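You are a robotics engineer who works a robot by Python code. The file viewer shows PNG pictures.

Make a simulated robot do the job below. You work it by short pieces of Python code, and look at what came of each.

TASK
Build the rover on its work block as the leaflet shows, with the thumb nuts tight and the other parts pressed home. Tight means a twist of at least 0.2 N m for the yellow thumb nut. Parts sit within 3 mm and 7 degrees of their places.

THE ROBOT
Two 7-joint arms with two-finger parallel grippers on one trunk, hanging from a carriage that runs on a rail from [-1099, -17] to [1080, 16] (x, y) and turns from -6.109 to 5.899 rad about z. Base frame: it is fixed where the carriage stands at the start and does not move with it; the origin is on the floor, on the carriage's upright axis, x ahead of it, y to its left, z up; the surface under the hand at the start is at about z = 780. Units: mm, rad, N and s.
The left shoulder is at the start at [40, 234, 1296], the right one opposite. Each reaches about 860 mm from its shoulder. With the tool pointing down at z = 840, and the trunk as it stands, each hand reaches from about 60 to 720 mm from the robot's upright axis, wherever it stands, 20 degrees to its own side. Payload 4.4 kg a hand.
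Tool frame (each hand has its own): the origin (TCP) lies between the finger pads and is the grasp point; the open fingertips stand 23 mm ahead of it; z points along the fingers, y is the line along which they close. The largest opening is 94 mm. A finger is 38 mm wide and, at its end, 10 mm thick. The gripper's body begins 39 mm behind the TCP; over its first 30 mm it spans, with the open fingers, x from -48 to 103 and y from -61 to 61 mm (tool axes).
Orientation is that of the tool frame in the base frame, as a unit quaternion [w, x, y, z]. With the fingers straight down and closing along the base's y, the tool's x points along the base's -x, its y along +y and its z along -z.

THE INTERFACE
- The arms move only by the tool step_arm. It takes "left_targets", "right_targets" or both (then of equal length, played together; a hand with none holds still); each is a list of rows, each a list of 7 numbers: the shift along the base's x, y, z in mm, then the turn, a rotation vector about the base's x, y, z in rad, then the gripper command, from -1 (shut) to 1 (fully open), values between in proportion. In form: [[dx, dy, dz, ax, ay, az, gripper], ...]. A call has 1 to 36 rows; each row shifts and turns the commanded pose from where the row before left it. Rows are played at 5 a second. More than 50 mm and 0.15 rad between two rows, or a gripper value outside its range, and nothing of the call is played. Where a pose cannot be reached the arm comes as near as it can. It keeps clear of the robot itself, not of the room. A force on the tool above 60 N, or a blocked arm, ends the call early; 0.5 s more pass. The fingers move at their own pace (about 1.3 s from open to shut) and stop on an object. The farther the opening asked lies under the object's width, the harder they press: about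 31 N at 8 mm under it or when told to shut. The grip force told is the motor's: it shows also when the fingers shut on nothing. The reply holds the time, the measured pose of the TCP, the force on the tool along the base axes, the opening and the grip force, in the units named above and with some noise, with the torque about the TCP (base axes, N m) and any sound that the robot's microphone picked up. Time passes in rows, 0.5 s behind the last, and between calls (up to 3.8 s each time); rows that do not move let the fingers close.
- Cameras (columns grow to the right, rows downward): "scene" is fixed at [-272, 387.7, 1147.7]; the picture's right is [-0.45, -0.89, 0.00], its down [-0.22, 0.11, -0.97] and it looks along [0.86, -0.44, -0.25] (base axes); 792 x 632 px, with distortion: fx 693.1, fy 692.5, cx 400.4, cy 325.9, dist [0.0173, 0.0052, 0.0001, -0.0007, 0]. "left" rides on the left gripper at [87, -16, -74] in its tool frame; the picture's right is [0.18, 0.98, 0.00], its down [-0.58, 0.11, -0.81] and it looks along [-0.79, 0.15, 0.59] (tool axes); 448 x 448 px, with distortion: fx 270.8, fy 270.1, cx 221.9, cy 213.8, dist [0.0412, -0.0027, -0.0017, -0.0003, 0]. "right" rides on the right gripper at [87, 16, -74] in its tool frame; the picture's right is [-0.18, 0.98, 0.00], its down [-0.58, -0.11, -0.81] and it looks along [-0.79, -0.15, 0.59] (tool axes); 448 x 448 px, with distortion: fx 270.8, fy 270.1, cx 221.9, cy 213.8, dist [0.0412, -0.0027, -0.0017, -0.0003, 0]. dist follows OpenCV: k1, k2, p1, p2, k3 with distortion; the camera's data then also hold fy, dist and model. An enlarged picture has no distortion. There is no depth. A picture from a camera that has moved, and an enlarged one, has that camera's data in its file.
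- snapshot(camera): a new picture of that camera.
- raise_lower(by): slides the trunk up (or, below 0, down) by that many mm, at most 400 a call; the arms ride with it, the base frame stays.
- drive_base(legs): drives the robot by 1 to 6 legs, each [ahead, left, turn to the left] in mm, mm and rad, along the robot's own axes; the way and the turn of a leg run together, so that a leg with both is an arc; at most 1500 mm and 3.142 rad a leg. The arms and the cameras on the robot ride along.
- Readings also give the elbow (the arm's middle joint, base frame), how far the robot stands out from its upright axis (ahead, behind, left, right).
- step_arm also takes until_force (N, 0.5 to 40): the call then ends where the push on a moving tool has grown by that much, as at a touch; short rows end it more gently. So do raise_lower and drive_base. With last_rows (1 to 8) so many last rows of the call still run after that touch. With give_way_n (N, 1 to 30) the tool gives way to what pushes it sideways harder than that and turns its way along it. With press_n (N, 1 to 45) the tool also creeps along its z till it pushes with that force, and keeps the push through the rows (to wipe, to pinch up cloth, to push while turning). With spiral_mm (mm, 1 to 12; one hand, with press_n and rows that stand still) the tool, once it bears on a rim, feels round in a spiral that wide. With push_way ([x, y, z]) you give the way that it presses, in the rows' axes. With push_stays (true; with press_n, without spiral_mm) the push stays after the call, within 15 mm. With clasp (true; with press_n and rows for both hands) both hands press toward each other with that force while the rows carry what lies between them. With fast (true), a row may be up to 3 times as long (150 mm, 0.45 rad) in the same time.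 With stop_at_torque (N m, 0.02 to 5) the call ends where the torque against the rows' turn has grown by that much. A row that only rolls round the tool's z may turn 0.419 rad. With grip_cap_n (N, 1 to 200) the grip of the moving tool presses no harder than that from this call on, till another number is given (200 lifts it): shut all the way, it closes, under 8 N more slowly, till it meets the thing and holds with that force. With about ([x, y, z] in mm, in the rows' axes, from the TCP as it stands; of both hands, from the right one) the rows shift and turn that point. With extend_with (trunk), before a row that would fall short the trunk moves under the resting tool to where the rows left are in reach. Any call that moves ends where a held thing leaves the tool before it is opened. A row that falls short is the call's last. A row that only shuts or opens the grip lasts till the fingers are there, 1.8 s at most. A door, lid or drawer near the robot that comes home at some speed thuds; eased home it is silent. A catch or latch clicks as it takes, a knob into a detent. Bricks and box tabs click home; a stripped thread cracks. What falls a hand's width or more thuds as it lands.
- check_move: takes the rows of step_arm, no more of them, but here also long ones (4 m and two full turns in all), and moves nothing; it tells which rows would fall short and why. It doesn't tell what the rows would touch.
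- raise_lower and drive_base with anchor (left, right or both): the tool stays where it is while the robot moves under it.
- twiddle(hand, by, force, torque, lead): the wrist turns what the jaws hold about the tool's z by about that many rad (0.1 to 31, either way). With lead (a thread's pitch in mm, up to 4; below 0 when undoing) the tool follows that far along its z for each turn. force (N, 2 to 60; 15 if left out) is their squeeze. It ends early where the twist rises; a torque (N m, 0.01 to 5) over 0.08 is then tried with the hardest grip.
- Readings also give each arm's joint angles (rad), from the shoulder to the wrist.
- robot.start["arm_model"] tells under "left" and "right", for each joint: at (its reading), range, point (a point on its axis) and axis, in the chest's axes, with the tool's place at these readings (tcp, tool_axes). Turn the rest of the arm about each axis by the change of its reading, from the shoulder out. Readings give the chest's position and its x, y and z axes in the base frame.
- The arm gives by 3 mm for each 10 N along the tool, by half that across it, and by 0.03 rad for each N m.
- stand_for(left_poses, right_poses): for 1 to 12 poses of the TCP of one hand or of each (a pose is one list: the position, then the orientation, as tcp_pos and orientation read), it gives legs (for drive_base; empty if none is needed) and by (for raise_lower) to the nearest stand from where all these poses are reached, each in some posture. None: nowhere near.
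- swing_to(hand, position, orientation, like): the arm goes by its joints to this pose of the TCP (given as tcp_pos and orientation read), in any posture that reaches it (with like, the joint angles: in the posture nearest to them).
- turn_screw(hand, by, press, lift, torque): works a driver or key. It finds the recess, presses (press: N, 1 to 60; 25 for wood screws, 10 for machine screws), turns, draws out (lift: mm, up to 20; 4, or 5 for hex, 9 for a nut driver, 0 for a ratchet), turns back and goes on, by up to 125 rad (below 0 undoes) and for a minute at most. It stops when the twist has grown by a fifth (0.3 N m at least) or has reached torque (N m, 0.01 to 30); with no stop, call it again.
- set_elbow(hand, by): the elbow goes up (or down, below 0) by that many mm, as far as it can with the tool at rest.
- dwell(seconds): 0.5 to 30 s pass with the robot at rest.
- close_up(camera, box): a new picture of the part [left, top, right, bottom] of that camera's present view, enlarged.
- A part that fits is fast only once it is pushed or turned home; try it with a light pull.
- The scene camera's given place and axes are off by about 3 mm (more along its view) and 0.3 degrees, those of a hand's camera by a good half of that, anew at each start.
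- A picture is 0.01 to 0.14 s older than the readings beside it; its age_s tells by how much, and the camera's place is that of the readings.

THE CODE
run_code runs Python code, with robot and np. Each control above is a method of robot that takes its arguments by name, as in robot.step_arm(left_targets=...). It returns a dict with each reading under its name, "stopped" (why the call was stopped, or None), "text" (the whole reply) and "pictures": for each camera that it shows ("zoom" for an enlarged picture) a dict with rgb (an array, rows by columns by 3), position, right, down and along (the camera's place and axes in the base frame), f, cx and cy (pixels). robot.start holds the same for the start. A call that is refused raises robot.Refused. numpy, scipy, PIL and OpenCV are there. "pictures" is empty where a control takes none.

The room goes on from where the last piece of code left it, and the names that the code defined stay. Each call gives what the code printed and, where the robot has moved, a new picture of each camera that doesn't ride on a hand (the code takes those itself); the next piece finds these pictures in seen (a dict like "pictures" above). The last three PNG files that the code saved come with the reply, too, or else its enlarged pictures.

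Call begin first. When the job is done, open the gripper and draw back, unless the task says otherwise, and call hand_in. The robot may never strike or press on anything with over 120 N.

Request:
begin()

```text
The code runs in /workdir/runs/start0.
time_s: 0.0
left_tcp_pos: [452.1, 184.8, 1101.4]
left_orientation: [-0.001, 0.0, 1.0, 0.0]
left_wrist_force: [1.3, 0.2, -1.0]
left_moment: [0.01, 0.0, 0.01]
left_width: 93.9
left_grip_force: 0.1
left_joint angles: [0.958, 0.665, -0.888, 2.061, 1.25, -2.011, 1.159]
left_elbow: [303.6, 446.0, 1131.9]
right_tcp_pos: [472.0, -223.7, 1098.1]
right_orientation: [0.0, 0.001, 1.0, -0.001]
right_wrist_force: [0.5, -0.2, -0.1]
right_moment: [-0.02, 0.0, 0.03]
right_width: 93.9
right_grip_force: 0.0
right_joint angles: [0.911, 0.714, -0.808, 1.998, 1.215, -2.011, 1.014]
right_elbow: [288.4, -461.6, 1129.4]
trunk travel left (down, up): [-433.0, 337.0]
robot x, y, heading: [2.1, 1.2, 0.002]
stands out: [525.0, 94.0, 527.0, 544.0]
chest position: [-0.9, 0.0, 1295.0]
chest axes: [[1.0, 0.0, 0.0], [0.0, 1.0, 0.0], [0.0, 0.0, 1.0]]
at 0 s; pictures: scene
```

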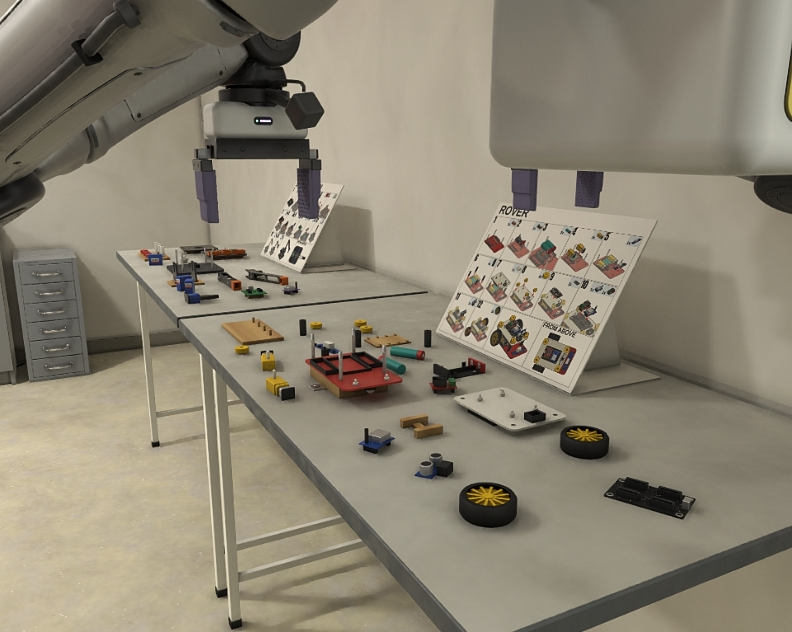

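```python
from PIL import Image
import cv2, json
def save(p,name):
    Image.fromarray(p['rgb']).save(name)
print(robot.start.keys())
print(robot.start['arm_model'])
r=robot.close_up(camera='scene',box=[430,190,670,400]); save(r['pictures']['zoom'],'a.png'); print(r['text'], r['pictures']['zoom']['rgb'].shape)
r=robot.snapshot(camera='left'); save(r['pictures']['left'],'b.png')
r=robot.snapshot(camera='right'); save(r['pictures']['right'],'c.png')
print({k:v for k,v in r['pictures']['right'].items() if k!='rgb'})
```

```text
dict_keys(['stopped', 'text', 'time_s', 'left_tcp_pos', 'left_orientation', 'left_wrist_force', 'left_moment', 'left_width', 'left_grip_force', 'left_joint angles', 'left_elbow', 'right_tcp_pos', 'right_orientation', 'right_wrist_force', 'right_moment', 'right_width', 'right_grip_force', 'right_joint angles', 'right_elbow', 'trunk travel left (down, up)', 'robot x, y, heading', 'stands out', 'chest position', 'chest axes', 'pictures', 'arm_model'])
{'left': {'at': [0.95853, 0.66462, -0.88907, 2.06071, 1.24966, -2.0101, 1.15942], 'range': [[-1.15192, 2.96706], [-0.40143, 2.56563], [-2.56563, 2.56563], [0.03491, 2.51327], [-2.86234, 2.86234], [-2.00713, 2.00713], [-3.00197, 3.00197]], 'point': [[40.0, 161.4, 0.0], [40.0, 234.3, 0.0], [112.4, 303.6, -50.8], [304.8, 446.2, -161.9], [371.4, 367.8, -126.5], [451.6, 184.2, -32.4], [451.6, 184.2, -87.4]], 'axis': [[0.0, -1.0, 0.0], [0.5747, 0.0, 0.8184], [-0.6442, -0.6168, 0.4523], [-0.1281, -0.496, -0.8588], [-0.3622, 0.8295, -0.4251], [-0.9165, -0.4001, 0.0002], [0.0003, -0.0001, 1.0]], 'slides': [False, False, False, False, False, False, False], 'tcp': [451.6, 184.2, -194.4], 'tool_axes': [[-1.0, -0.0002, 0.0003], [-0.0002, 1.0, 0.0001], [-0.0003, 0.0001, -1.0]]}, 'right': {'at': [0.91106, 0.71384, -0.80774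, 1.99805, 1.21388, -2.0101, 1.01351], 'range': [[-1.15192, 2.96706], [-0.40143, 2.56563], [-2.56563, 2.56563], [0.03491, 2.51327], [-2.86234, 2.86234], [-2.00713, 2.00713], [-3.00197, 3.00197]], 'point': [[40.0, -161.4, 0.0], [40.0, -234.4, 0.0], [107.1, -307.9, -52.0], [288.6, -462.5, -165.5], [365.7, -394.0, -131.1], [471.6, -223.9, -37.0], [471.6, -223.9, -92.0]], 'axis': [[0.0, -1.0, 0.0], [-0.6129, 0.0, -0.7901], [0.5972, -0.6548, -0.4633], [0.0854, -0.5224, 0.8484], [0.4784, 0.7685, 0.425], [0.8488, -0.5288, 0.0008], [0.0005, -0.0007, -1.0]], 'slides': [False, False, False, False, False, False, False], 'tcp': [471.7, -224.0, -199.0], 'tool_axes': [[-1.0, -0.0002, -0.0005], [-0.0002, 1.0, -0.0007], [0.0005, -0.0007, -1.0]]}}
3.01 times; it has an f, cx and cy of its own (632, 792, 3)
{'position': array([ 384.4, -207.2, 1170.3]), 'right': array([ 1.841e-01,  9.829e-01, -6.000e-04]), 'down': array([ 0.5791, -0.1079,  0.8081]), 'along': array([ 0.7942, -0.1491, -0.5891]), 'f': 270.8, 'cx': 221.9, 'cy': 213.8, 'fy': 270.1, 'dist': array([ 0.0412, -0.0027, -0.0017, -0.0003,  0.    ]), 'model': 'radial', 'age_s': 0.041}
at 0 s; pictures: a.png, b.png, c.png
```

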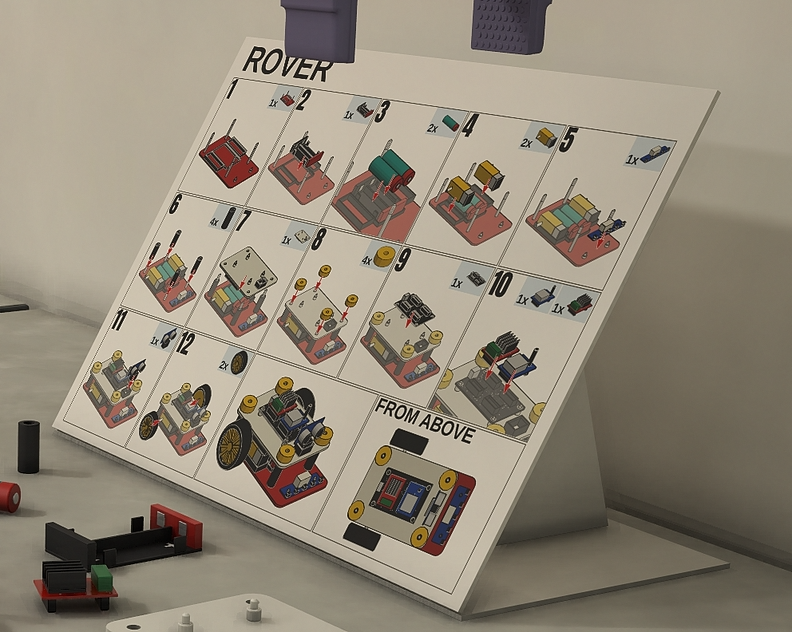

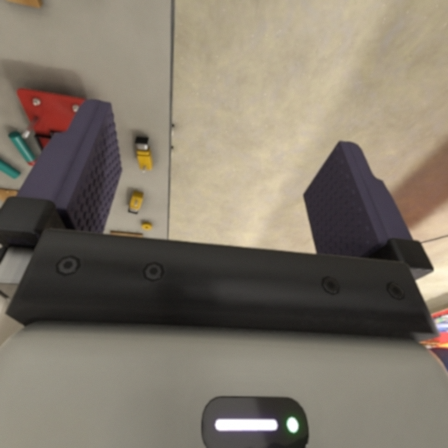

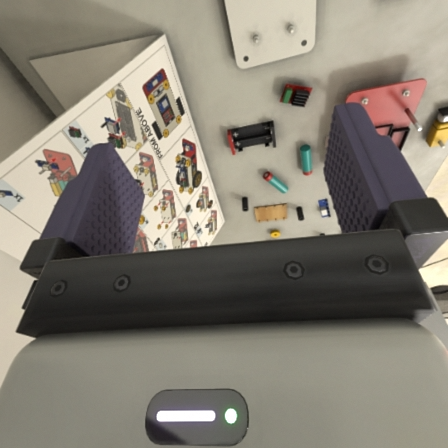

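```python
def cu(cam,box,name):
    r=robot.close_up(camera=cam,box=box); p=r['pictures']['zoom']; save(p,name); return p
p=cu('scene',[478,205,570,278],'a.png')
p=cu('scene',[550,215,650,295],'b.png')
p=cu('scene',[458,245,558,325],'c.png')
```

```text
at 0 s; pictures: a.png, b.png, c.png
```

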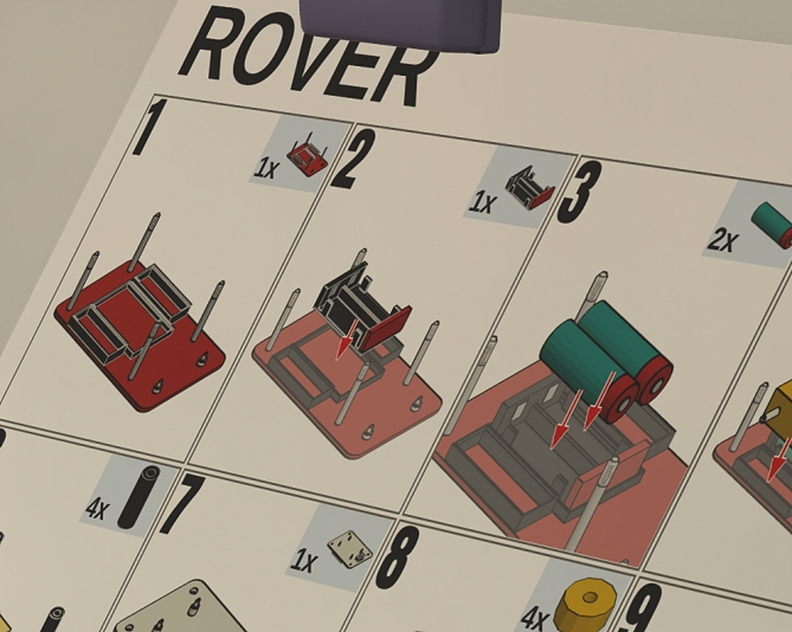

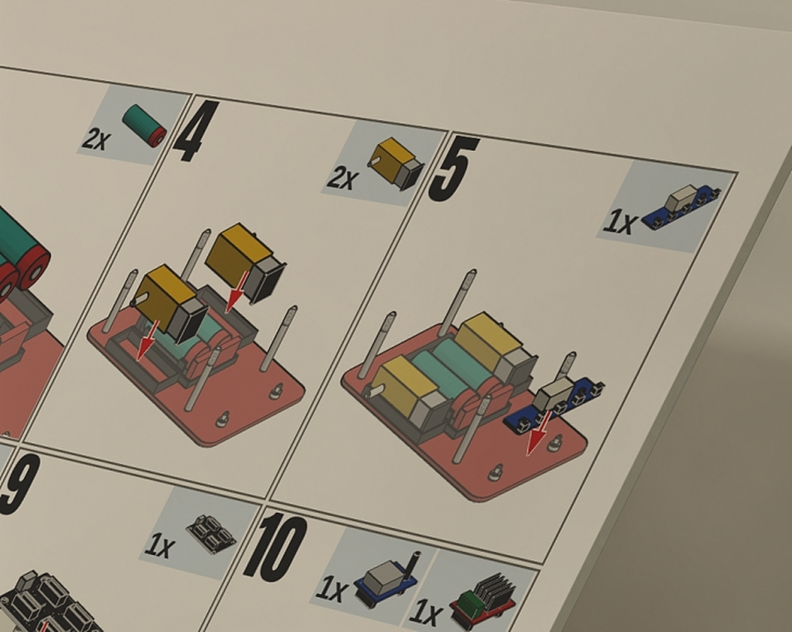

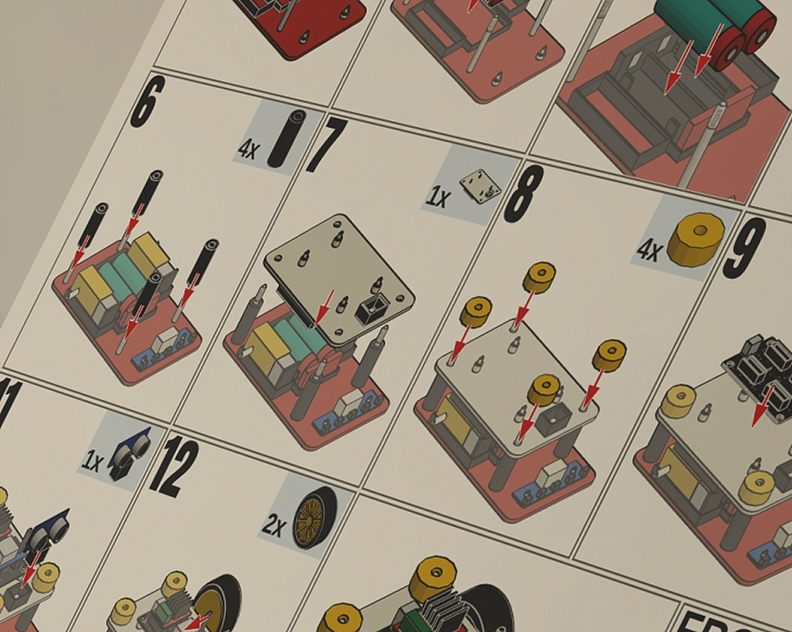

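```python
p=cu('scene',[525,260,625,340],'a.png')
p=cu('scene',[440,285,540,365],'b.png')
p=cu('scene',[495,305,600,390],'c.png')
```

```text
at 0 s; pictures: a.png, b.png, c.png
```

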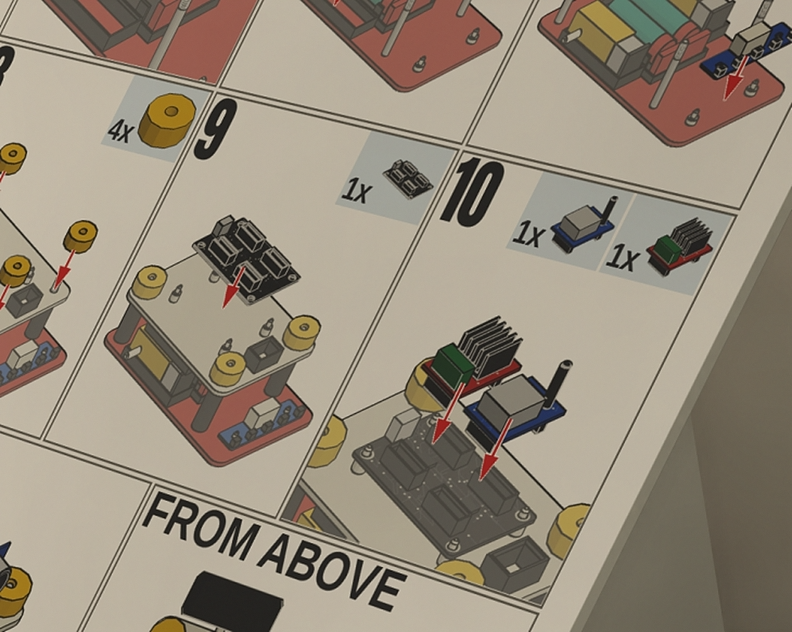

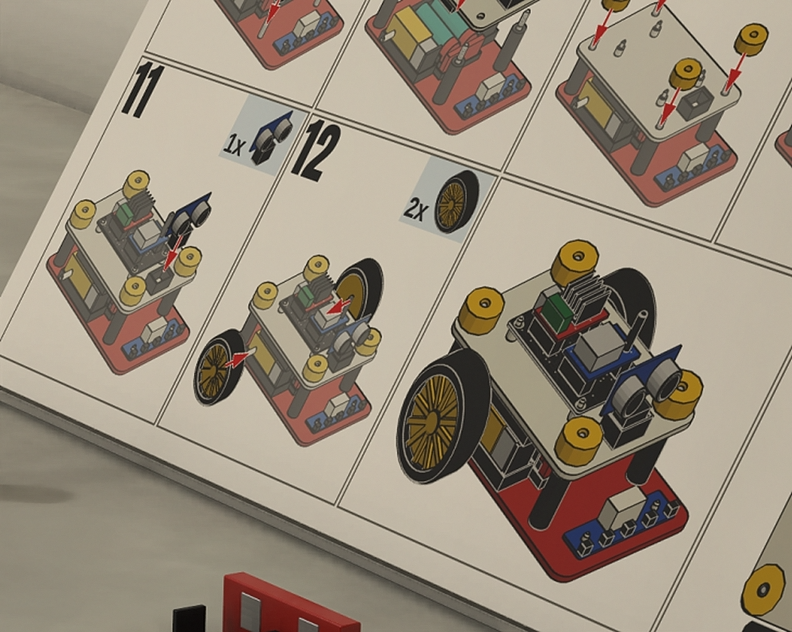

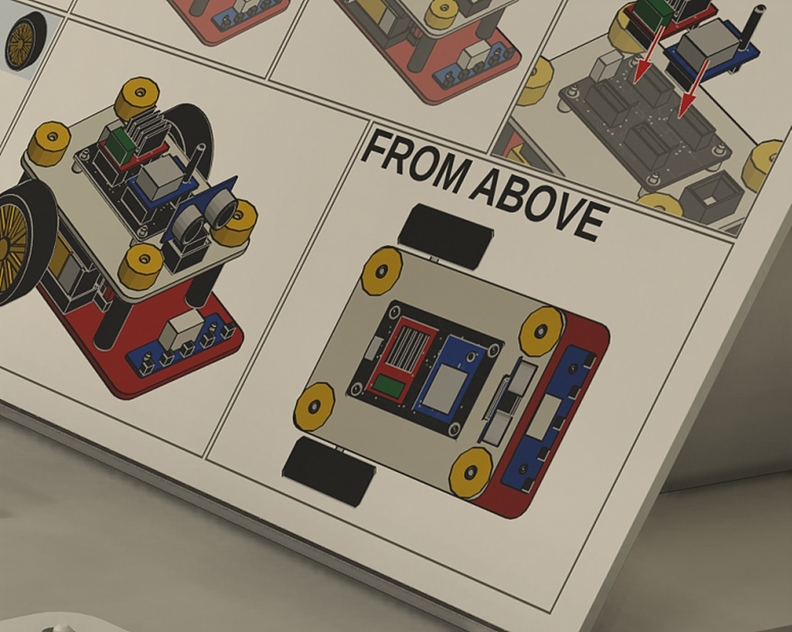

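```python
p=cu('scene',[210,290,370,420],'a.png')
p=cu('scene',[340,300,500,430],'b.png')
p=cu('scene',[345,360,600,560],'c.png')
```

```text
at 0 s; pictures: a.png, b.png, c.png
```

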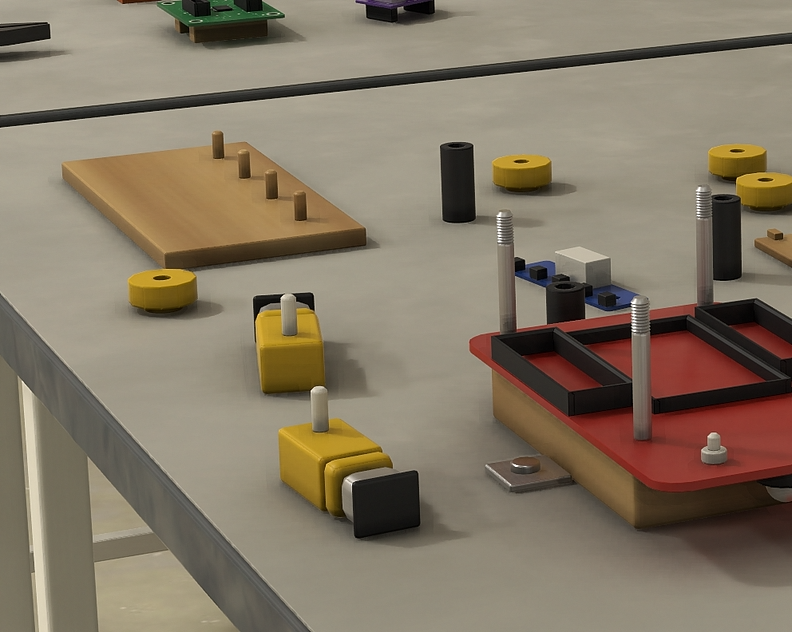

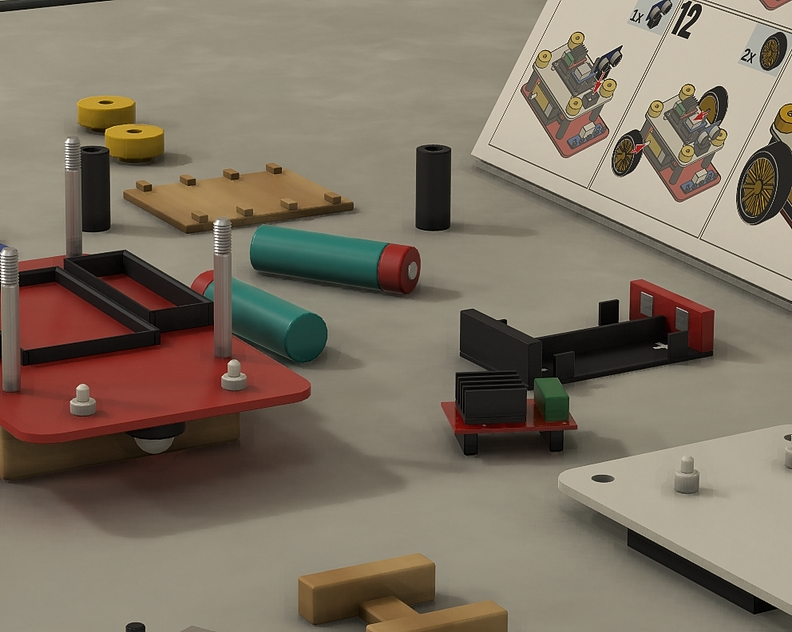

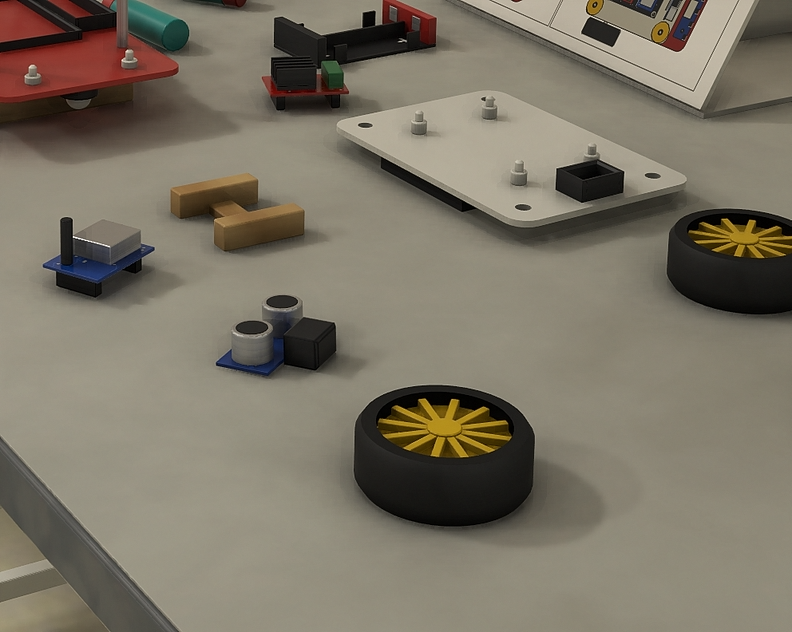

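```python
from scipy.spatial.transform import Rotation as Rot
np.set_printoptions(precision=2,suppress=True,linewidth=160)
def ray(p,u,v):
    f=p['f']; fy=p.get('fy',f)
    if 'dist' in p and p['dist'] is not None:
        K=np.array([[f,0,p['cx']],[0,fy,p['cy']],[0,0,1.]])
        xy=cv2.undistortPoints(np.array([[[u,v]]],float),K,np.array(p['dist'],float))[0,0]
    else: xy=np.array([(u-p['cx'])/f,(v-p['cy'])/fy])
    d=np.array(p['right'])*xy[0]+np.array(p['down'])*xy[1]+np.array(p['along'])
    return np.array(p['position'],float),d/np.linalg.norm(d)
def onz(p,u,v,z):
    o,d=ray(p,u,v); return o+d*(z-o[2])/d[2]
def proj(p,X):
    X=np.atleast_2d(np.array(X,float))-np.array(p['position'])
    c=np.stack([X@np.array(p['right']),X@np.array(p['down']),X@np.array(p['along'])],1)
    x=c[:,0]/c[:,2]; y=c[:,1]/c[:,2]
    if 'dist' in p and p['dist'] is not None:
        k1,k2,p1,p2,k3=p['dist']; r2=x*x+y*y; rad=1+k1*r2+k2*r2*r2+k3*r2**3
        x,y=x*rad+2*p1*x*y+p2*(r2+2*x*x), y*rad+p1*(r2+2*y*y)+2*p2*x*y
    return np.stack([x*p['f']+p['cx'],y*p.get('fy',p['f'])+p['cy']],1)
def tri(obs):
    A=np.zeros((3,3));b=np.zeros(3);rs=[]
    for p,u,v in obs:
        o,d=ray(p,u,v); M=np.eye(3)-np.outer(d,d); A+=M; b+=M@o; rs.append((o,M))
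    X=np.linalg.solve(A,b); return X,[round(float(np.linalg.norm(M@(X-o))),2) for o,M in rs]
S0=robot.start['pictures']['scene']
print({k:v for k,v in S0.items() if k!='rgb'})
for n,(u,v,z) in dict(corner_near=(180,320,780),edge=(470,632,780),edge2=(792,530,780),far=(427,293,780),
  wheel1=(488,495,805),wheel2=(584,433,805),board=(650,497,783),sonar=(434,468,785),radio=(377,442,788),H=(421,427,788),
  deck=(510,408,790),driver=(444,387,788),holder=(460,374,785),cell1=(407,353,789),cell2=(392,365,789),base=(355,372,808),
  m1=(277,388,790),m2=(268,361,790),nut1=(242,350,786),nut2=(316,326,786),nut3=(361,323,786),nut4=(367,329,786),sp1=(302,335,780),sp2=(357,347,780),sp3=(427,347,780),
  line=(324,346,785),pegb=(252,332,788),cradle=(388,340,783),leafL=(436,333,780),leafR=(570,394,780),).items():
    print(n,onz(S0,u,v,z))
```

```text
{'position': array([-272. ,  387.7, 1147.7]), 'right': array([-0.45, -0.89,  0.  ]), 'down': array([-0.22,  0.11, -0.97]), 'along': array([ 0.86, -0.44, -0.25]), 'f': 693.1, 'cx': 400.4, 'cy': 325.9, 'fy': 692.5, 'dist': array([ 0.02,  0.01,  0.  , -0.  ,  0.  ]), 'model': 'radial', 'age_s': 0.04}
corner_near [1286.57  143.47  780.  ]
edge [122.03 125.56 780.  ]
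edge2 [ 105.78 -241.8   780.  ]
far [1300.1  -492.14  780.  ]
wheel1 [262.32  14.91 805.  ]
wheel2 [ 341.94 -181.98  805.  ]
board [ 214.  -162.9  783. ]
sonar [377.07  12.74 785.  ]
radio [468.98  43.55 788.  ]
H [486.7  -29.72 788.  ]
deck [ 486.31 -174.25  790.  ]
driver [ 611.99 -139.11  788.  ]
holder [ 663.7  -200.51  785.  ]
cell1 [ 801.2  -172.45  789.  ]
cell2 [ 748.53 -115.94  789.  ]
base [688.1  -21.06 808.  ]
m1 [720.56  96.36 790.  ]
m2 [864.86  67.86 790.  ]
nut1 [967.18  87.25 786.  ]
nut2 [1076.    -98.54  786.  ]
nut3 [1056.82 -193.97  786.  ]
nut4 [1003.91 -184.22  786.  ]
sp1 [1040.73  -55.03  780.  ]
sp2 [ 907.79 -119.64  780.  ]
sp3 [ 846.69 -239.54  780.  ]
line [926.66 -59.5  785.  ]
pegb [1080.78   37.26  788.  ]
cradle [ 916.45 -190.16  783.  ]
leafL [ 930.11 -307.32  780.  ]
leafR [ 514.85 -308.5   780.  ]
at 0 s; pictures: none, as the robot has not moved
```

```python
import time
for uv in [(792,405),(700,380),(640,362),(427,293)]: print(onz(S0,*uv,780))
PR=r['pictures']['right']
print(tri([(S0,570,394),(PR,165,35)]))
print(tri([(S0,436,333),(PR,226,222)]))
p=cu('scene',[592,280,792,440],'a.png')
p=cu('right',[0,0,224,224],'b.png')
p=cu('right',[200,0,448,248],'c.png')
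o,d=ray(S0,657,220); print([ (o+d*t) for t in [1000,1050,1100,1150]])
```

```text
[ 329.89 -569.67  780.  ]
[ 471.46 -543.76  780.  ]
[ 589.56 -531.07  780.  ]
[1300.1  -492.14  780.  ]
(array([ 516.8 , -307.47,  779.83]), [2.06, 2.06])
(array([ 933.69, -304.  ,  783.63]), [6.07, 6.07])
[array([ 405.29, -342.31, 1056.22]), array([ 439.15, -378.81, 1051.65]), array([ 473.01, -415.31, 1047.07]), array([ 506.88, -451.81, 1042.5 ])]
at 0 s; pictures: a.png, b.png, c.png
```

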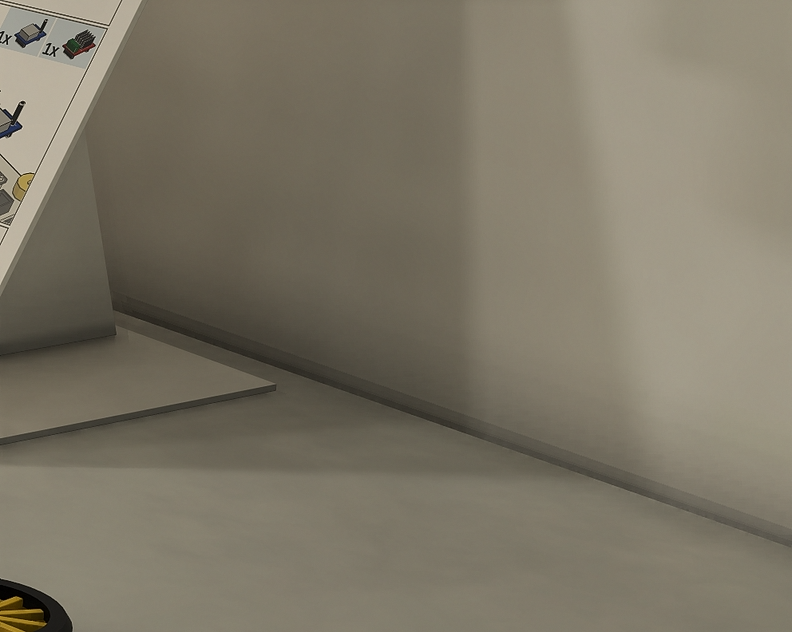

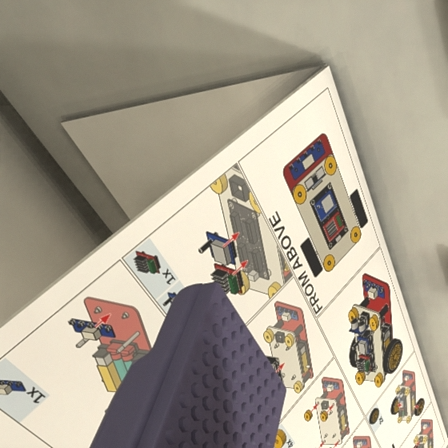

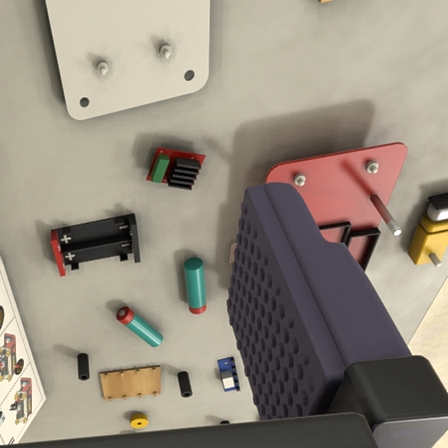

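```python
ST={'r':robot.start}
def upd(r):
    if 'left_tcp_pos' in r: ST['r']=r
    return r
def q2R(q): return Rot.from_quat([q[1],q[2],q[3],q[0]]).as_matrix()
def R2q(R):
    q=Rot.from_matrix(R).as_quat(); return [float(q[3]),float(q[0]),float(q[1]),float(q[2])]
def pose(h,r=None):
    r=r or ST['r']; return np.array(r[h+'_tcp_pos'],float),q2R(r[h+'_orientation'])
R0=np.diag([-1.,1,-1])
def Rz(a): return Rot.from_rotvec([0,0,a]).as_matrix()
def Ry(a): return Rot.from_rotvec([0,a,0]).as_matrix()
def Rx(a): return Rot.from_rotvec([a,0,0]).as_matrix()
D=np.pi/180
def Rd(yaw,tilt=0): # yaw deg: direction the camera looks; tilt deg>0: fingers swing toward the camera's side (camera looks more down)
    return Rz(yaw*D)@Ry(tilt*D)@R0
def show(h=None,r=None):
    r=r or ST['r']
    for hh in ([h] if h else ['left','right']):
        p,R=pose(hh,r)
        print(hh,'p',p,'z',R[:,2].round(3),'yaw %.1f'%(np.degrees(np.arctan2(-R[0,1],R[1,1]))),'w',r[hh+'_width'],'g',r[hh+'_grip_force'],'F',r[hh+'_wrist_force'],'M',r[hh+'_moment'],'elb',r[hh+'_elbow'])
    if r.get('stopped'): print('STOPPED:',r['stopped'])
r=upd(robot.drive_base(legs=[[0,0,0.4]])); print(r['text']); print(r.keys()); print(r['pictures'].keys())
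```

```text
time_s: 1.7
left_tcp_pos: [344.2, 344.5, 1101.5]
left_orientation: [-0.001, -0.199, 0.98, 0.0]
left_wrist_force: [-0.2, 0.5, 0.4]
left_moment: [0.0, -0.02, 0.01]
left_width: 93.9
left_grip_force: 0.1
left_joint angles: [0.958, 0.665, -0.888, 2.061, 1.25, -2.009, 1.159]
left_elbow: [104.8, 527.1, 1130.3]
right_tcp_pos: [522.2, -23.2, 1096.7]
right_orientation: [0.0, -0.199, 0.98, -0.001]
right_wrist_force: [-0.4, -0.9, 0.1]
right_moment: [0.02, -0.01, 0.01]
right_width: 93.9
right_grip_force: 0.0
right_joint angles: [0.911, 0.714, -0.808, 1.998, 1.215, -2.011, 1.014]
right_elbow: [446.7, -316.1, 1132.4]
trunk travel left (down, up): [-433.0, 337.0]
robot x, y, heading: [-1.4, -1.5, 0.396]
stands out: [525.0, 94.0, 526.0, 544.0]
chest position: [-0.8, -0.2, 1295.0]
chest axes: [[0.9213, 0.389, 0.0], [-0.389, 0.9213, -0.0002], [-0.0001, 0.0002, 1.0]]
dict_keys(['stopped', 'text', 'time_s', 'left_tcp_pos', 'left_orientation', 'left_wrist_force', 'left_moment', 'left_width', 'left_grip_force', 'left_joint angles', 'left_elbow', 'right_tcp_pos', 'right_orientation', 'right_wrist_force', 'right_moment', 'right_width', 'right_grip_force', 'right_joint angles', 'right_elbow', 'trunk travel left (down, up)', 'robot x, y, heading', 'stands out', 'chest position', 'chest axes', 'pictures'])
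dict_keys([])
at 2 s; pictures: scene
```

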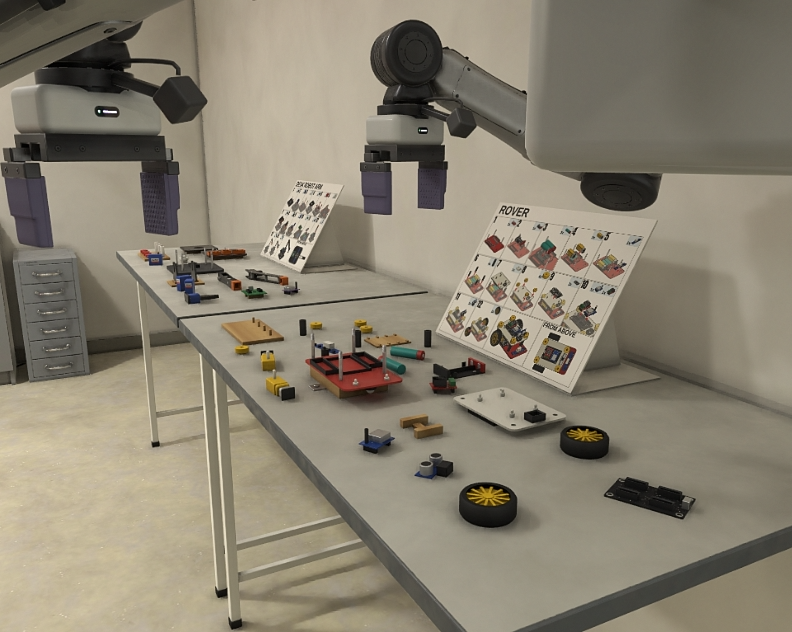

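```python
GR={'left':1.0,'right':1.0}
def gw(w): return float(np.clip(w/47.-1,-1,1))
def mkrows(p0,R0_,p,R,g,step=40,astep=0.12,nmin=1):
    dp=np.array(p,float)-p0; rv=Rot.from_matrix(R@R0_.T).as_rotvec()
    n=int(max(nmin,np.ceil(np.linalg.norm(dp)/step-1e-9),np.ceil(np.linalg.norm(rv)/astep-1e-9)))
    return [[*map(float,dp/n),*map(float,rv/n),float(g)] for _ in range(n)]
def play(h,rows,**kw):
    r=None
    for i in range(0,len(rows),36):
        r=upd(robot.step_arm(**{h+'_targets':rows[i:i+36]},**kw))
        GR[h]=rows[min(i+35,len(rows)-1)][6]
        if r['stopped']: print('STOPPED:',r['stopped']); break
    return r
def goto(h,p=None,R=None,g=None,step=35,astep=0.11,hold=0,**kw):
    p0,Ra=pose(h)
    if p is None: p=p0
    if R is None: R=Ra
    if g is None: g=GR[h]
    rows=mkrows(p0,Ra,p,R,g,step,astep)+[[0,0,0,0,0,0,g]]*hold
    r=play(h,rows,**kw)
    p1,R1=pose(h)
    e=np.array(p)-p1; ea=Rot.from_matrix(R@R1.T).as_rotvec()
    if (np.linalg.norm(e)>3 or np.linalg.norm(ea)>0.03) and not kw: print('goto err',e,np.degrees(ea))
    return r
def rel(h,d,rv=(0,0,0),g=None,step=35,astep=0.11,hold=0,**kw):
    if g is None: g=GR[h]
    rows=mkrows(np.zeros(3),np.eye(3),d,Rot.from_rotvec(rv).as_matrix(),g,step,astep)+[[0,0,0,0,0,0,g]]*hold
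    return play(h,rows,**kw)
def snap(cam,name=None):
    r=robot.snapshot(camera=cam); p=r['pictures'][cam]
    if name: save(p,name)
    return p
r=goto('right',[560,-23,1020],Rd(0)); print(r['text'])
for i in range(4):
    r=upd(robot.dwell(seconds=0.5)); print(r['right_tcp_pos'],r['right_orientation'],r['right_wrist_force'])
p=snap('right','a.png'); print({k:v for k,v in p.items() if k!='rgb'})
```

```text
time_s: 3.0
left_tcp_pos: [344.1, 344.9, 1101.6]
left_orientation: [-0.001, -0.199, 0.98, 0.0]
left_wrist_force: [-0.6, -0.8, 0.3]
left_moment: [-0.01, 0.02, -0.02]
left_width: 93.9
left_grip_force: 0.1
left_joint angles: [0.958, 0.665, -0.89, 2.061, 1.248, -2.009, 1.159]
left_elbow: [104.8, 527.1, 1130.3]
right_tcp_pos: [558.7, -23.7, 1020.9]
right_orientation: [-0.001, 0.002, 1.0, 0.0]
right_wrist_force: [0.4, -0.3, 0.5]
right_moment: [-0.02, 0.01, -0.01]
right_width: 93.9
right_grip_force: 0.0
right_joint angles: [0.925, 0.757, -1.007, 1.822, 1.148, -1.756, 1.297]
right_elbow: [442.9, -326.9, 1133.7]
right joints allow a turn about the tool's z of: [1.745, -4.363]
trunk travel left (down, up): [-433.0, 337.0]
robot x, y, heading: [-1.4, -1.6, 0.396]
stands out: [560.0, 94.0, 527.0, 555.0]
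chest position: [0.8, -0.1, 1296.7]
chest axes: [[0.9211, 0.3894, 0.0001], [-0.3894, 0.9211, 0.0], [-0.0001, -0.0001, 1.0]]
[558.6, -23.9, 1021.1] [0.0, 0.001, 1.0, 0.0] [-0.2, -0.2, 0.2]
[558.6, -23.9, 1021.0] [0.0, 0.001, 1.0, 0.0] [-0.5, 0.2, -0.6]
[558.6, -23.9, 1021.0] [0.0, 0.001, 1.0, 0.0] [0.3, -0.1, -0.1]
[558.6, -23.9, 1021.1] [0.0, 0.001, 1.0, 0.0] [0.0, 0.4, 0.1]
{'position': array([ 471.9,   -6.8, 1094.9]), 'right': array([0.19, 0.98, 0.  ]), 'down': array([ 0.58, -0.11,  0.81]), 'along': array([ 0.79, -0.15, -0.59]), 'f': 270.8, 'cx': 221.9, 'cy': 213.8, 'fy': 270.1, 'dist': array([ 0.04, -0.  , -0.  , -0.  ,  0.  ]), 'model': 'radial', 'age_s': 0.023}
at 5 s; pictures: scene, a.png
```

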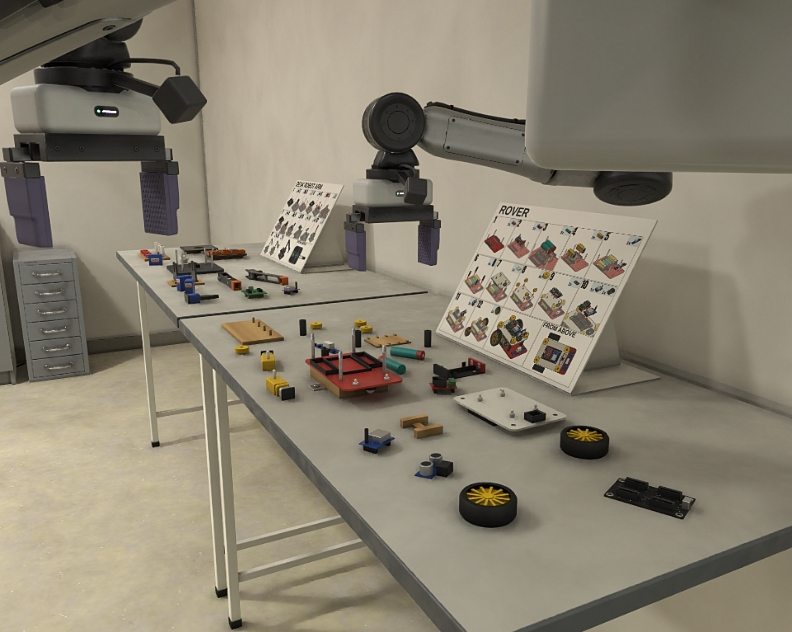

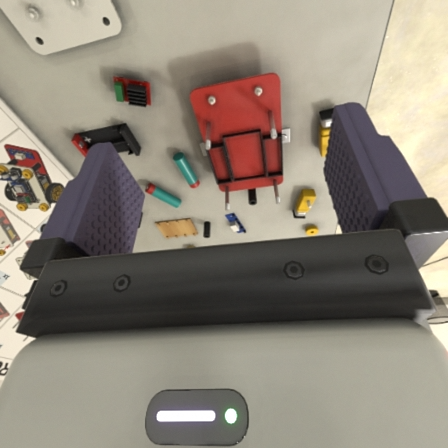

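```python
np.set_printoptions(precision=3,suppress=True,linewidth=160)
r=robot.close_up(camera='right',box=[180,60,300,180]); z=r['pictures']['zoom']; print({k:v for k,v in z.items() if k!='rgb'},z['rgb'].shape, r.keys())
print({k:v for k,v in p.items() if k!='rgb'})
t=time.time()
r=robot.close_up(camera='right',box=[180,60,255,135]); z=r['pictures']['zoom']; print(time.time()-t,{k:v for k,v in z.items() if k!='rgb'},z['rgb'].shape)
r=robot.close_up(camera='right',box=[0,0,150,75]); z=r['pictures']['zoom']; print({k:v for k,v in z.items() if k!='rgb'},z['rgb'].shape)
print({k:v for k,v in S0.items() if k!='rgb'})
```

```text
{'position': array([ 471.9,   -6.8, 1094.9]), 'right': array([0.186, 0.983, 0.001]), 'down': array([ 0.582, -0.111,  0.806]), 'along': array([ 0.792, -0.149, -0.592]), 'f': 1014.6, 'cx': 156.5, 'cy': 571.5, 'age_s': 0.023} (448, 448, 3) dict_keys(['stopped', 'text', '3.75 times; it has an f, cx and cy of its own', 'pictures'])
{'position': array([ 471.9,   -6.8, 1094.9]), 'right': array([0.186, 0.983, 0.001]), 'down': array([ 0.582, -0.111,  0.806]), 'along': array([ 0.792, -0.149, -0.592]), 'f': 270.8, 'cx': 221.9, 'cy': 213.8, 'fy': 270.1, 'dist': array([ 0.041, -0.003, -0.002, -0.   ,  0.   ]), 'model': 'radial', 'age_s': 0.023}
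0.46358609199523926 {'position': array([ 471.9,   -6.8, 1094.9]), 'right': array([0.186, 0.983, 0.001]), 'down': array([ 0.582, -0.111,  0.806]), 'along': array([ 0.792, -0.149, -0.592]), 'f': 1625.3, 'cx': 250.1, 'cy': 915.3, 'age_s': 0.023} (448, 448, 3)
{'position': array([ 471.9,   -6.8, 1094.9]), 'right': array([0.186, 0.983, 0.001]), 'down': array([ 0.582, -0.111,  0.806]), 'along': array([ 0.792, -0.149, -0.592]), 'f': 840.6, 'cx': 664.7, 'cy': 717.5, 'age_s': 0.023} (448, 448, 3)
{'position': array([-272. ,  387.7, 1147.7]), 'right': array([-0.454, -0.891,  0.   ]), 'down': array([-0.22 ,  0.112, -0.969]), 'along': array([ 0.864, -0.44 , -0.246]), 'f': 693.1, 'cx': 400.4, 'cy': 325.9, 'fy': 692.5, 'dist': array([ 0.017,  0.005,  0.   , -0.001,  0.   ]), 'model': 'radial', 'age_s': 0.04}
at 5 s; pictures: 026_zoom.png, 027_zoom.png, 028_zoom.png
```

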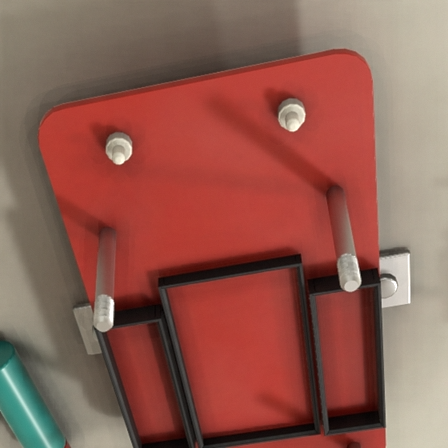

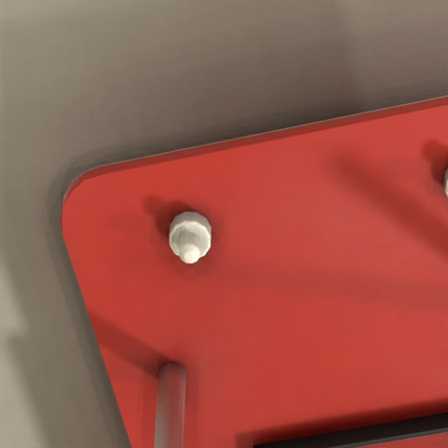

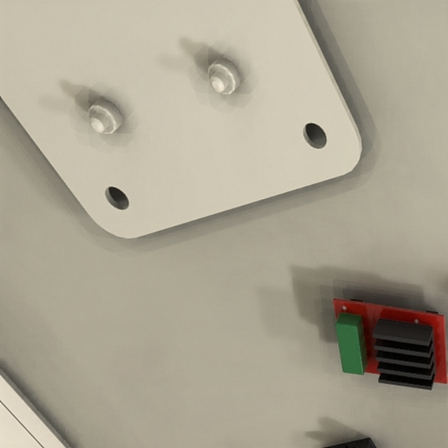

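```python
import os,glob
from PIL import ImageDraw
NOM={}
def cam_nom(h):
    s=1 if h=='right' else -1
    return s
CAL={'left':(np.zeros(3),np.zeros(3)),'right':(np.zeros(3),np.zeros(3)),'scene':(np.zeros(3),np.zeros(3))}
def applycal(p):
    "correct camera pose (offsets in camera axes)"
    dt,dr=CAL[p['cam']]
    Rc=p['R_raw']; Rn=Rc@Rot.from_rotvec(dr).as_matrix()
    p['position']=p['pos_raw']+Rc@dt; p['right'],p['down'],p['along']=Rn[:,0],Rn[:,1],Rn[:,2]
    return p
def tag(p,cam):
    p=dict(p); p['cam']=cam; p['pos_raw']=np.array(p['position'],float)
    M=np.stack([p['right'],p['down'],p['along']],1).astype(float); U,_,Vt=np.linalg.svd(M); p['R_raw']=U@Vt
    if cam!='scene': p['tcp']=pose(cam)
    return applycal(p)
def snap(cam,name=None):
    r=robot.snapshot(camera=cam); p=tag(r['pictures'][cam],cam)
    if name: save(p,name)
    return p
def mosaic(cam,box,zoom=4,name=None):
    W,H=(792,632) if cam=='scene' else (448,448)
    l,t,rr,b=[float(v) for v in box]; l=max(l,0);t=max(t,0);rr=min(rr,W);b=min(b,H)
    tw,th=W/zoom,H/zoom
    nx=max(1,int(np.ceil((rr-l-tw)/(tw*0.88)-1e-6))+1); ny=max(1,int(np.ceil((b-t-th)/(th*0.88)-1e-6))+1)
    xs=np.linspace(l,rr-tw,nx) if nx>1 else [np.clip((l+rr-tw)/2,0,W-tw)]
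    ys=np.linspace(t,b-th,ny) if ny>1 else [np.clip((t+b-th)/2,0,H-th)]
    tiles=[]
    for y in ys:
        for x in xs:
            tiles.append(robot.close_up(camera=cam,box=[int(round(x)),int(round(y)),int(round(x+tw)),int(round(y+th))])['pictures']['zoom'])
    f=float(np.mean([z['f'] for z in tiles]))
    x0=min(-z['cx']/z['f'] for z in tiles); x1=max((W-1-z['cx'])/z['f'] for z in tiles)
    y0=min(-z['cy']/z['f'] for z in tiles); y1=max((H-1-z['cy'])/z['f'] for z in tiles)
    w=int((x1-x0)*f)+1; h=int((y1-y0)*f)+1; cx=-x0*f; cy=-y0*f
    acc=np.zeros((h,w,3),np.float32); ws=np.zeros((h,w),np.float32)
    wy=np.minimum(np.arange(H)+1,H-np.arange(H)); wx=np.minimum(np.arange(W)+1,W-np.arange(W)); wt=np.minimum(np.minimum.outer(wy,wx),30).astype(np.float32)
    for z in tiles:
        s=f/z['f']; M=np.array([[s,0,cx-s*z['cx']],[0,s,cy-s*z['cy']]])
        im=cv2.warpAffine(z['rgb'].astype(np.float32),M,(w,h),flags=cv2.INTER_CUBIC,borderMode=cv2.BORDER_REPLICATE); ww=cv2.warpAffine(wt,M,(w,h))
        acc+=im*ww[...,None]; ws+=ww
    rgb=np.clip(acc/np.maximum(ws,1e-6)[...,None],0,255).astype(np.uint8)
    z=tiles[0]
    p=tag(dict(rgb=rgb,position=z['position'],right=z['right'],down=z['down'],along=z['along'],f=f,cx=cx,cy=cy),cam)
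    if name: save(p,name)
    return p
def look(cam,X,size,zoom=6,name=None):
    "mosaic covering a cube of that size (or xyz sizes) round X"
    s=snap(cam); X=np.array(X,float); hs=np.ones(3)*np.array(size)/2
    C=np.array([[a,b,c] for a in(-1,1) for b in(-1,1) for c in(-1,1)])*hs+X
    uv=proj(s,C); return mosaic(cam,[uv[:,0].min(),uv[:,1].min(),uv[:,0].max(),uv[:,1].max()],zoom,name)
def planeimg(p,O,ex,ey,size,res):
    "image of plane O+a*ex+b*ey ; a to the right, b upward"
    sx,sy=(size,size) if np.isscalar(size) else size
    w=int(round(sx/res)); h=int(round(sy/res))
    a=(np.arange(w)-(w-1)/2)*res; b=-(np.arange(h)-(h-1)/2)*res
    A,B=np.meshgrid(a,b); X=np.array(O,float)+A[...,None]*np.array(ex,float)+B[...,None]*np.array(ey,float)
    uv=proj(p,X.reshape(-1,3)).reshape(h,w,2).astype(np.float32)
    return cv2.remap(p['rgb'],uv[...,0],uv[...,1],cv2.INTER_CUBIC)
def gridify(im,a0,b0,res,grid=10,gamma=1.0):
    if gamma!=1: im=(255*(im/255.)**gamma).astype(np.uint8)
    h,w=im.shape[:2]; I=Image.fromarray(im).convert('RGBA'); L=Image.new('RGBA',I.size,(0,0,0,0)); d=ImageDraw.Draw(L)
    if grid:
        for a in np.arange(np.ceil((a0-w*res/2)/grid)*grid,a0+w*res/2,grid):
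            u=(a-a0)/res+(w-1)/2; d.line([(u,0),(u,h)],fill=(0,255,255,70)); d.text((u+2,1),'%g'%a,fill=(0,0,255,255))
        for b in np.arange(np.ceil((b0-h*res/2)/grid)*grid,b0+h*res/2,grid):
            v=-(b-b0)/res+(h-1)/2; d.line([(0,v),(w,v)],fill=(0,255,255,70)); d.text((1,v+1),'%g'%b,fill=(0,0,255,255))
    return np.array(Image.alpha_composite(I,L).convert('RGB'))
def ortho(p,c,size,res=0.2,name=None,grid=10,gamma=1.0):
    im=gridify(planeimg(p,c,[1,0,0],[0,1,0],size,res),c[0],c[1],res,grid,gamma)
    if name: Image.fromarray(im).save(name)
    return im
def sv(im,name): Image.fromarray(im).save(name)
t=time.time(); m=mosaic('right',[0,0,448,250],3,'a.png'); print(time.time()-t,m['rgb'].shape)
ortho(m,[720,-20,808],220,0.25,'b.png');
```

```text
6.672231435775757 (749, 1340, 3)
at 5 s; pictures: a.png, b.png
```

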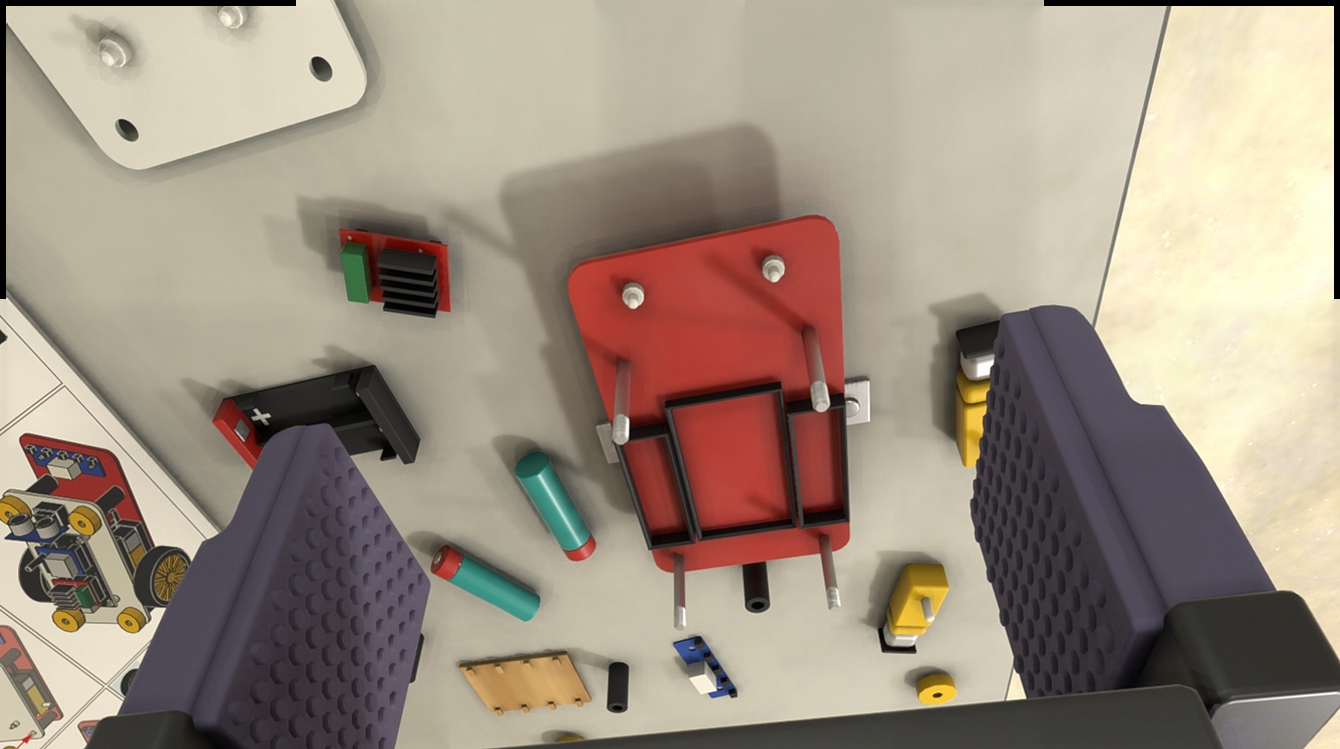

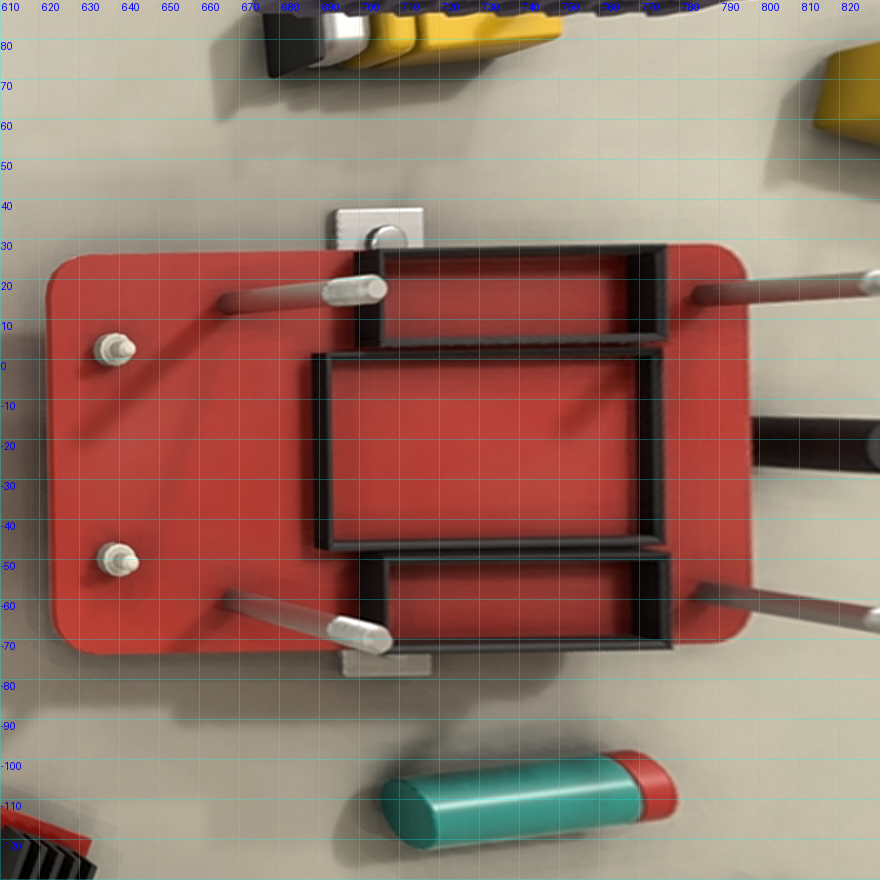

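```python
def viewpose(h,X,yaw,tilt,dist,ang=33):
    R=Rd(yaw,tilt); c=np.array([87,0,-74.]); Xt=c+dist*np.array([-np.sin(ang*D),0,np.cos(ang*D)])
    return np.array(X,float)-R@Xt,R
def gopath(h,p,R,**kw):
    "turn in several pieces if needed; yaw unwrapped by the caller"
    return goto(h,p,R,**kw)
DECK=np.array([486,-174,790.])
CV={'right':[],'left':[]}
def calview(h,yaw,tilt,dist,X=DECK,size=(150,150,5)):
    p,R=viewpose(h,X,yaw,tilt,dist)
    goto(h,p,R); upd(robot.dwell(seconds=0.6)); show(h)
    m=look(h,X,size,zoom=4); CV[h].append(m); return m
m=calview('right',0,0,250); save(m,'a.png')
m=calview('right',-60,0,250); save(m,'b.png')
m=calview('right',60,10,250); save(m,'c.png')
print(ST['r']['text'])
```

```text
right p [ 438.3 -174.2  925.5] z [ 0.002 -0.    -1.   ] yaw -0.1 w 93.9 g 0.0 F [0.2, -0.2, 0.4] M [0.02, -0.02, -0.04] elb [345.8, -477.6, 1167.0]
right p [ 460.5 -131.4  925.7] z [-0.001  0.003 -1.   ] yaw -59.8 w 93.9 g 0.0 F [0.6, 0.6, -0.2] M [0.0, 0.01, -0.01] elb [354.9, -437.9, 1113.1]
goto err [-0.727 -2.525  2.043] [-0.319  0.134 -0.327]
right p [ 474.  -192.8  930.1] z [-0.088 -0.143 -0.986] yaw 60.0 w 93.9 g 0.0 F [0.3, 0.5, -0.7] M [-0.01, -0.02, -0.02] elb [368.1, -461.4, 1168.7]
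time_s: 15.5
left_tcp_pos: [344.0, 344.9, 1101.6]
left_orientation: [-0.001, -0.199, 0.98, 0.0]
left_wrist_force: [-0.1, -0.5, -0.7]
left_mean force: [-0.01, -0.02, 0.14]
left_moment: [-0.01, -0.03, -0.03]
left_width: 93.9
left_grip_force: 0.0
left_joint angles: [0.956, 0.665, -0.89, 2.061, 1.248, -2.007, 1.159]
left_elbow: [108.0, 528.8, 1133.7]
right_tcp_pos: [474.0, -192.8, 930.1]
right_orientation: [-0.074, -0.498, 0.863, -0.04]
right_wrist_force: [0.3, 0.5, -0.7]
right_mean force: [-0.06, -0.12, -0.45]
right_moment: [-0.01, -0.02, -0.02]
right_width: 93.9
right_grip_force: 0.0
right_joint angles: [0.665, 1.169, -1.127, 2.059, 1.126, -1.534, 0.208]
right_elbow: [368.1, -461.4, 1168.7]
trunk travel left (down, up): [-433.0, 337.0]
robot x, y, heading: [-1.4, -1.6, 0.396]
stands out: [502.0, 94.0, 527.0, 646.0]
chest position: [-0.5, 0.5, 1296.3]
chest axes: [[0.9211, 0.3894, 0.0], [-0.3894, 0.9211, 0.0], [0.0, 0.0, 1.0]]
at 15 s; pictures: scene, a.png, b.png, c.png
```

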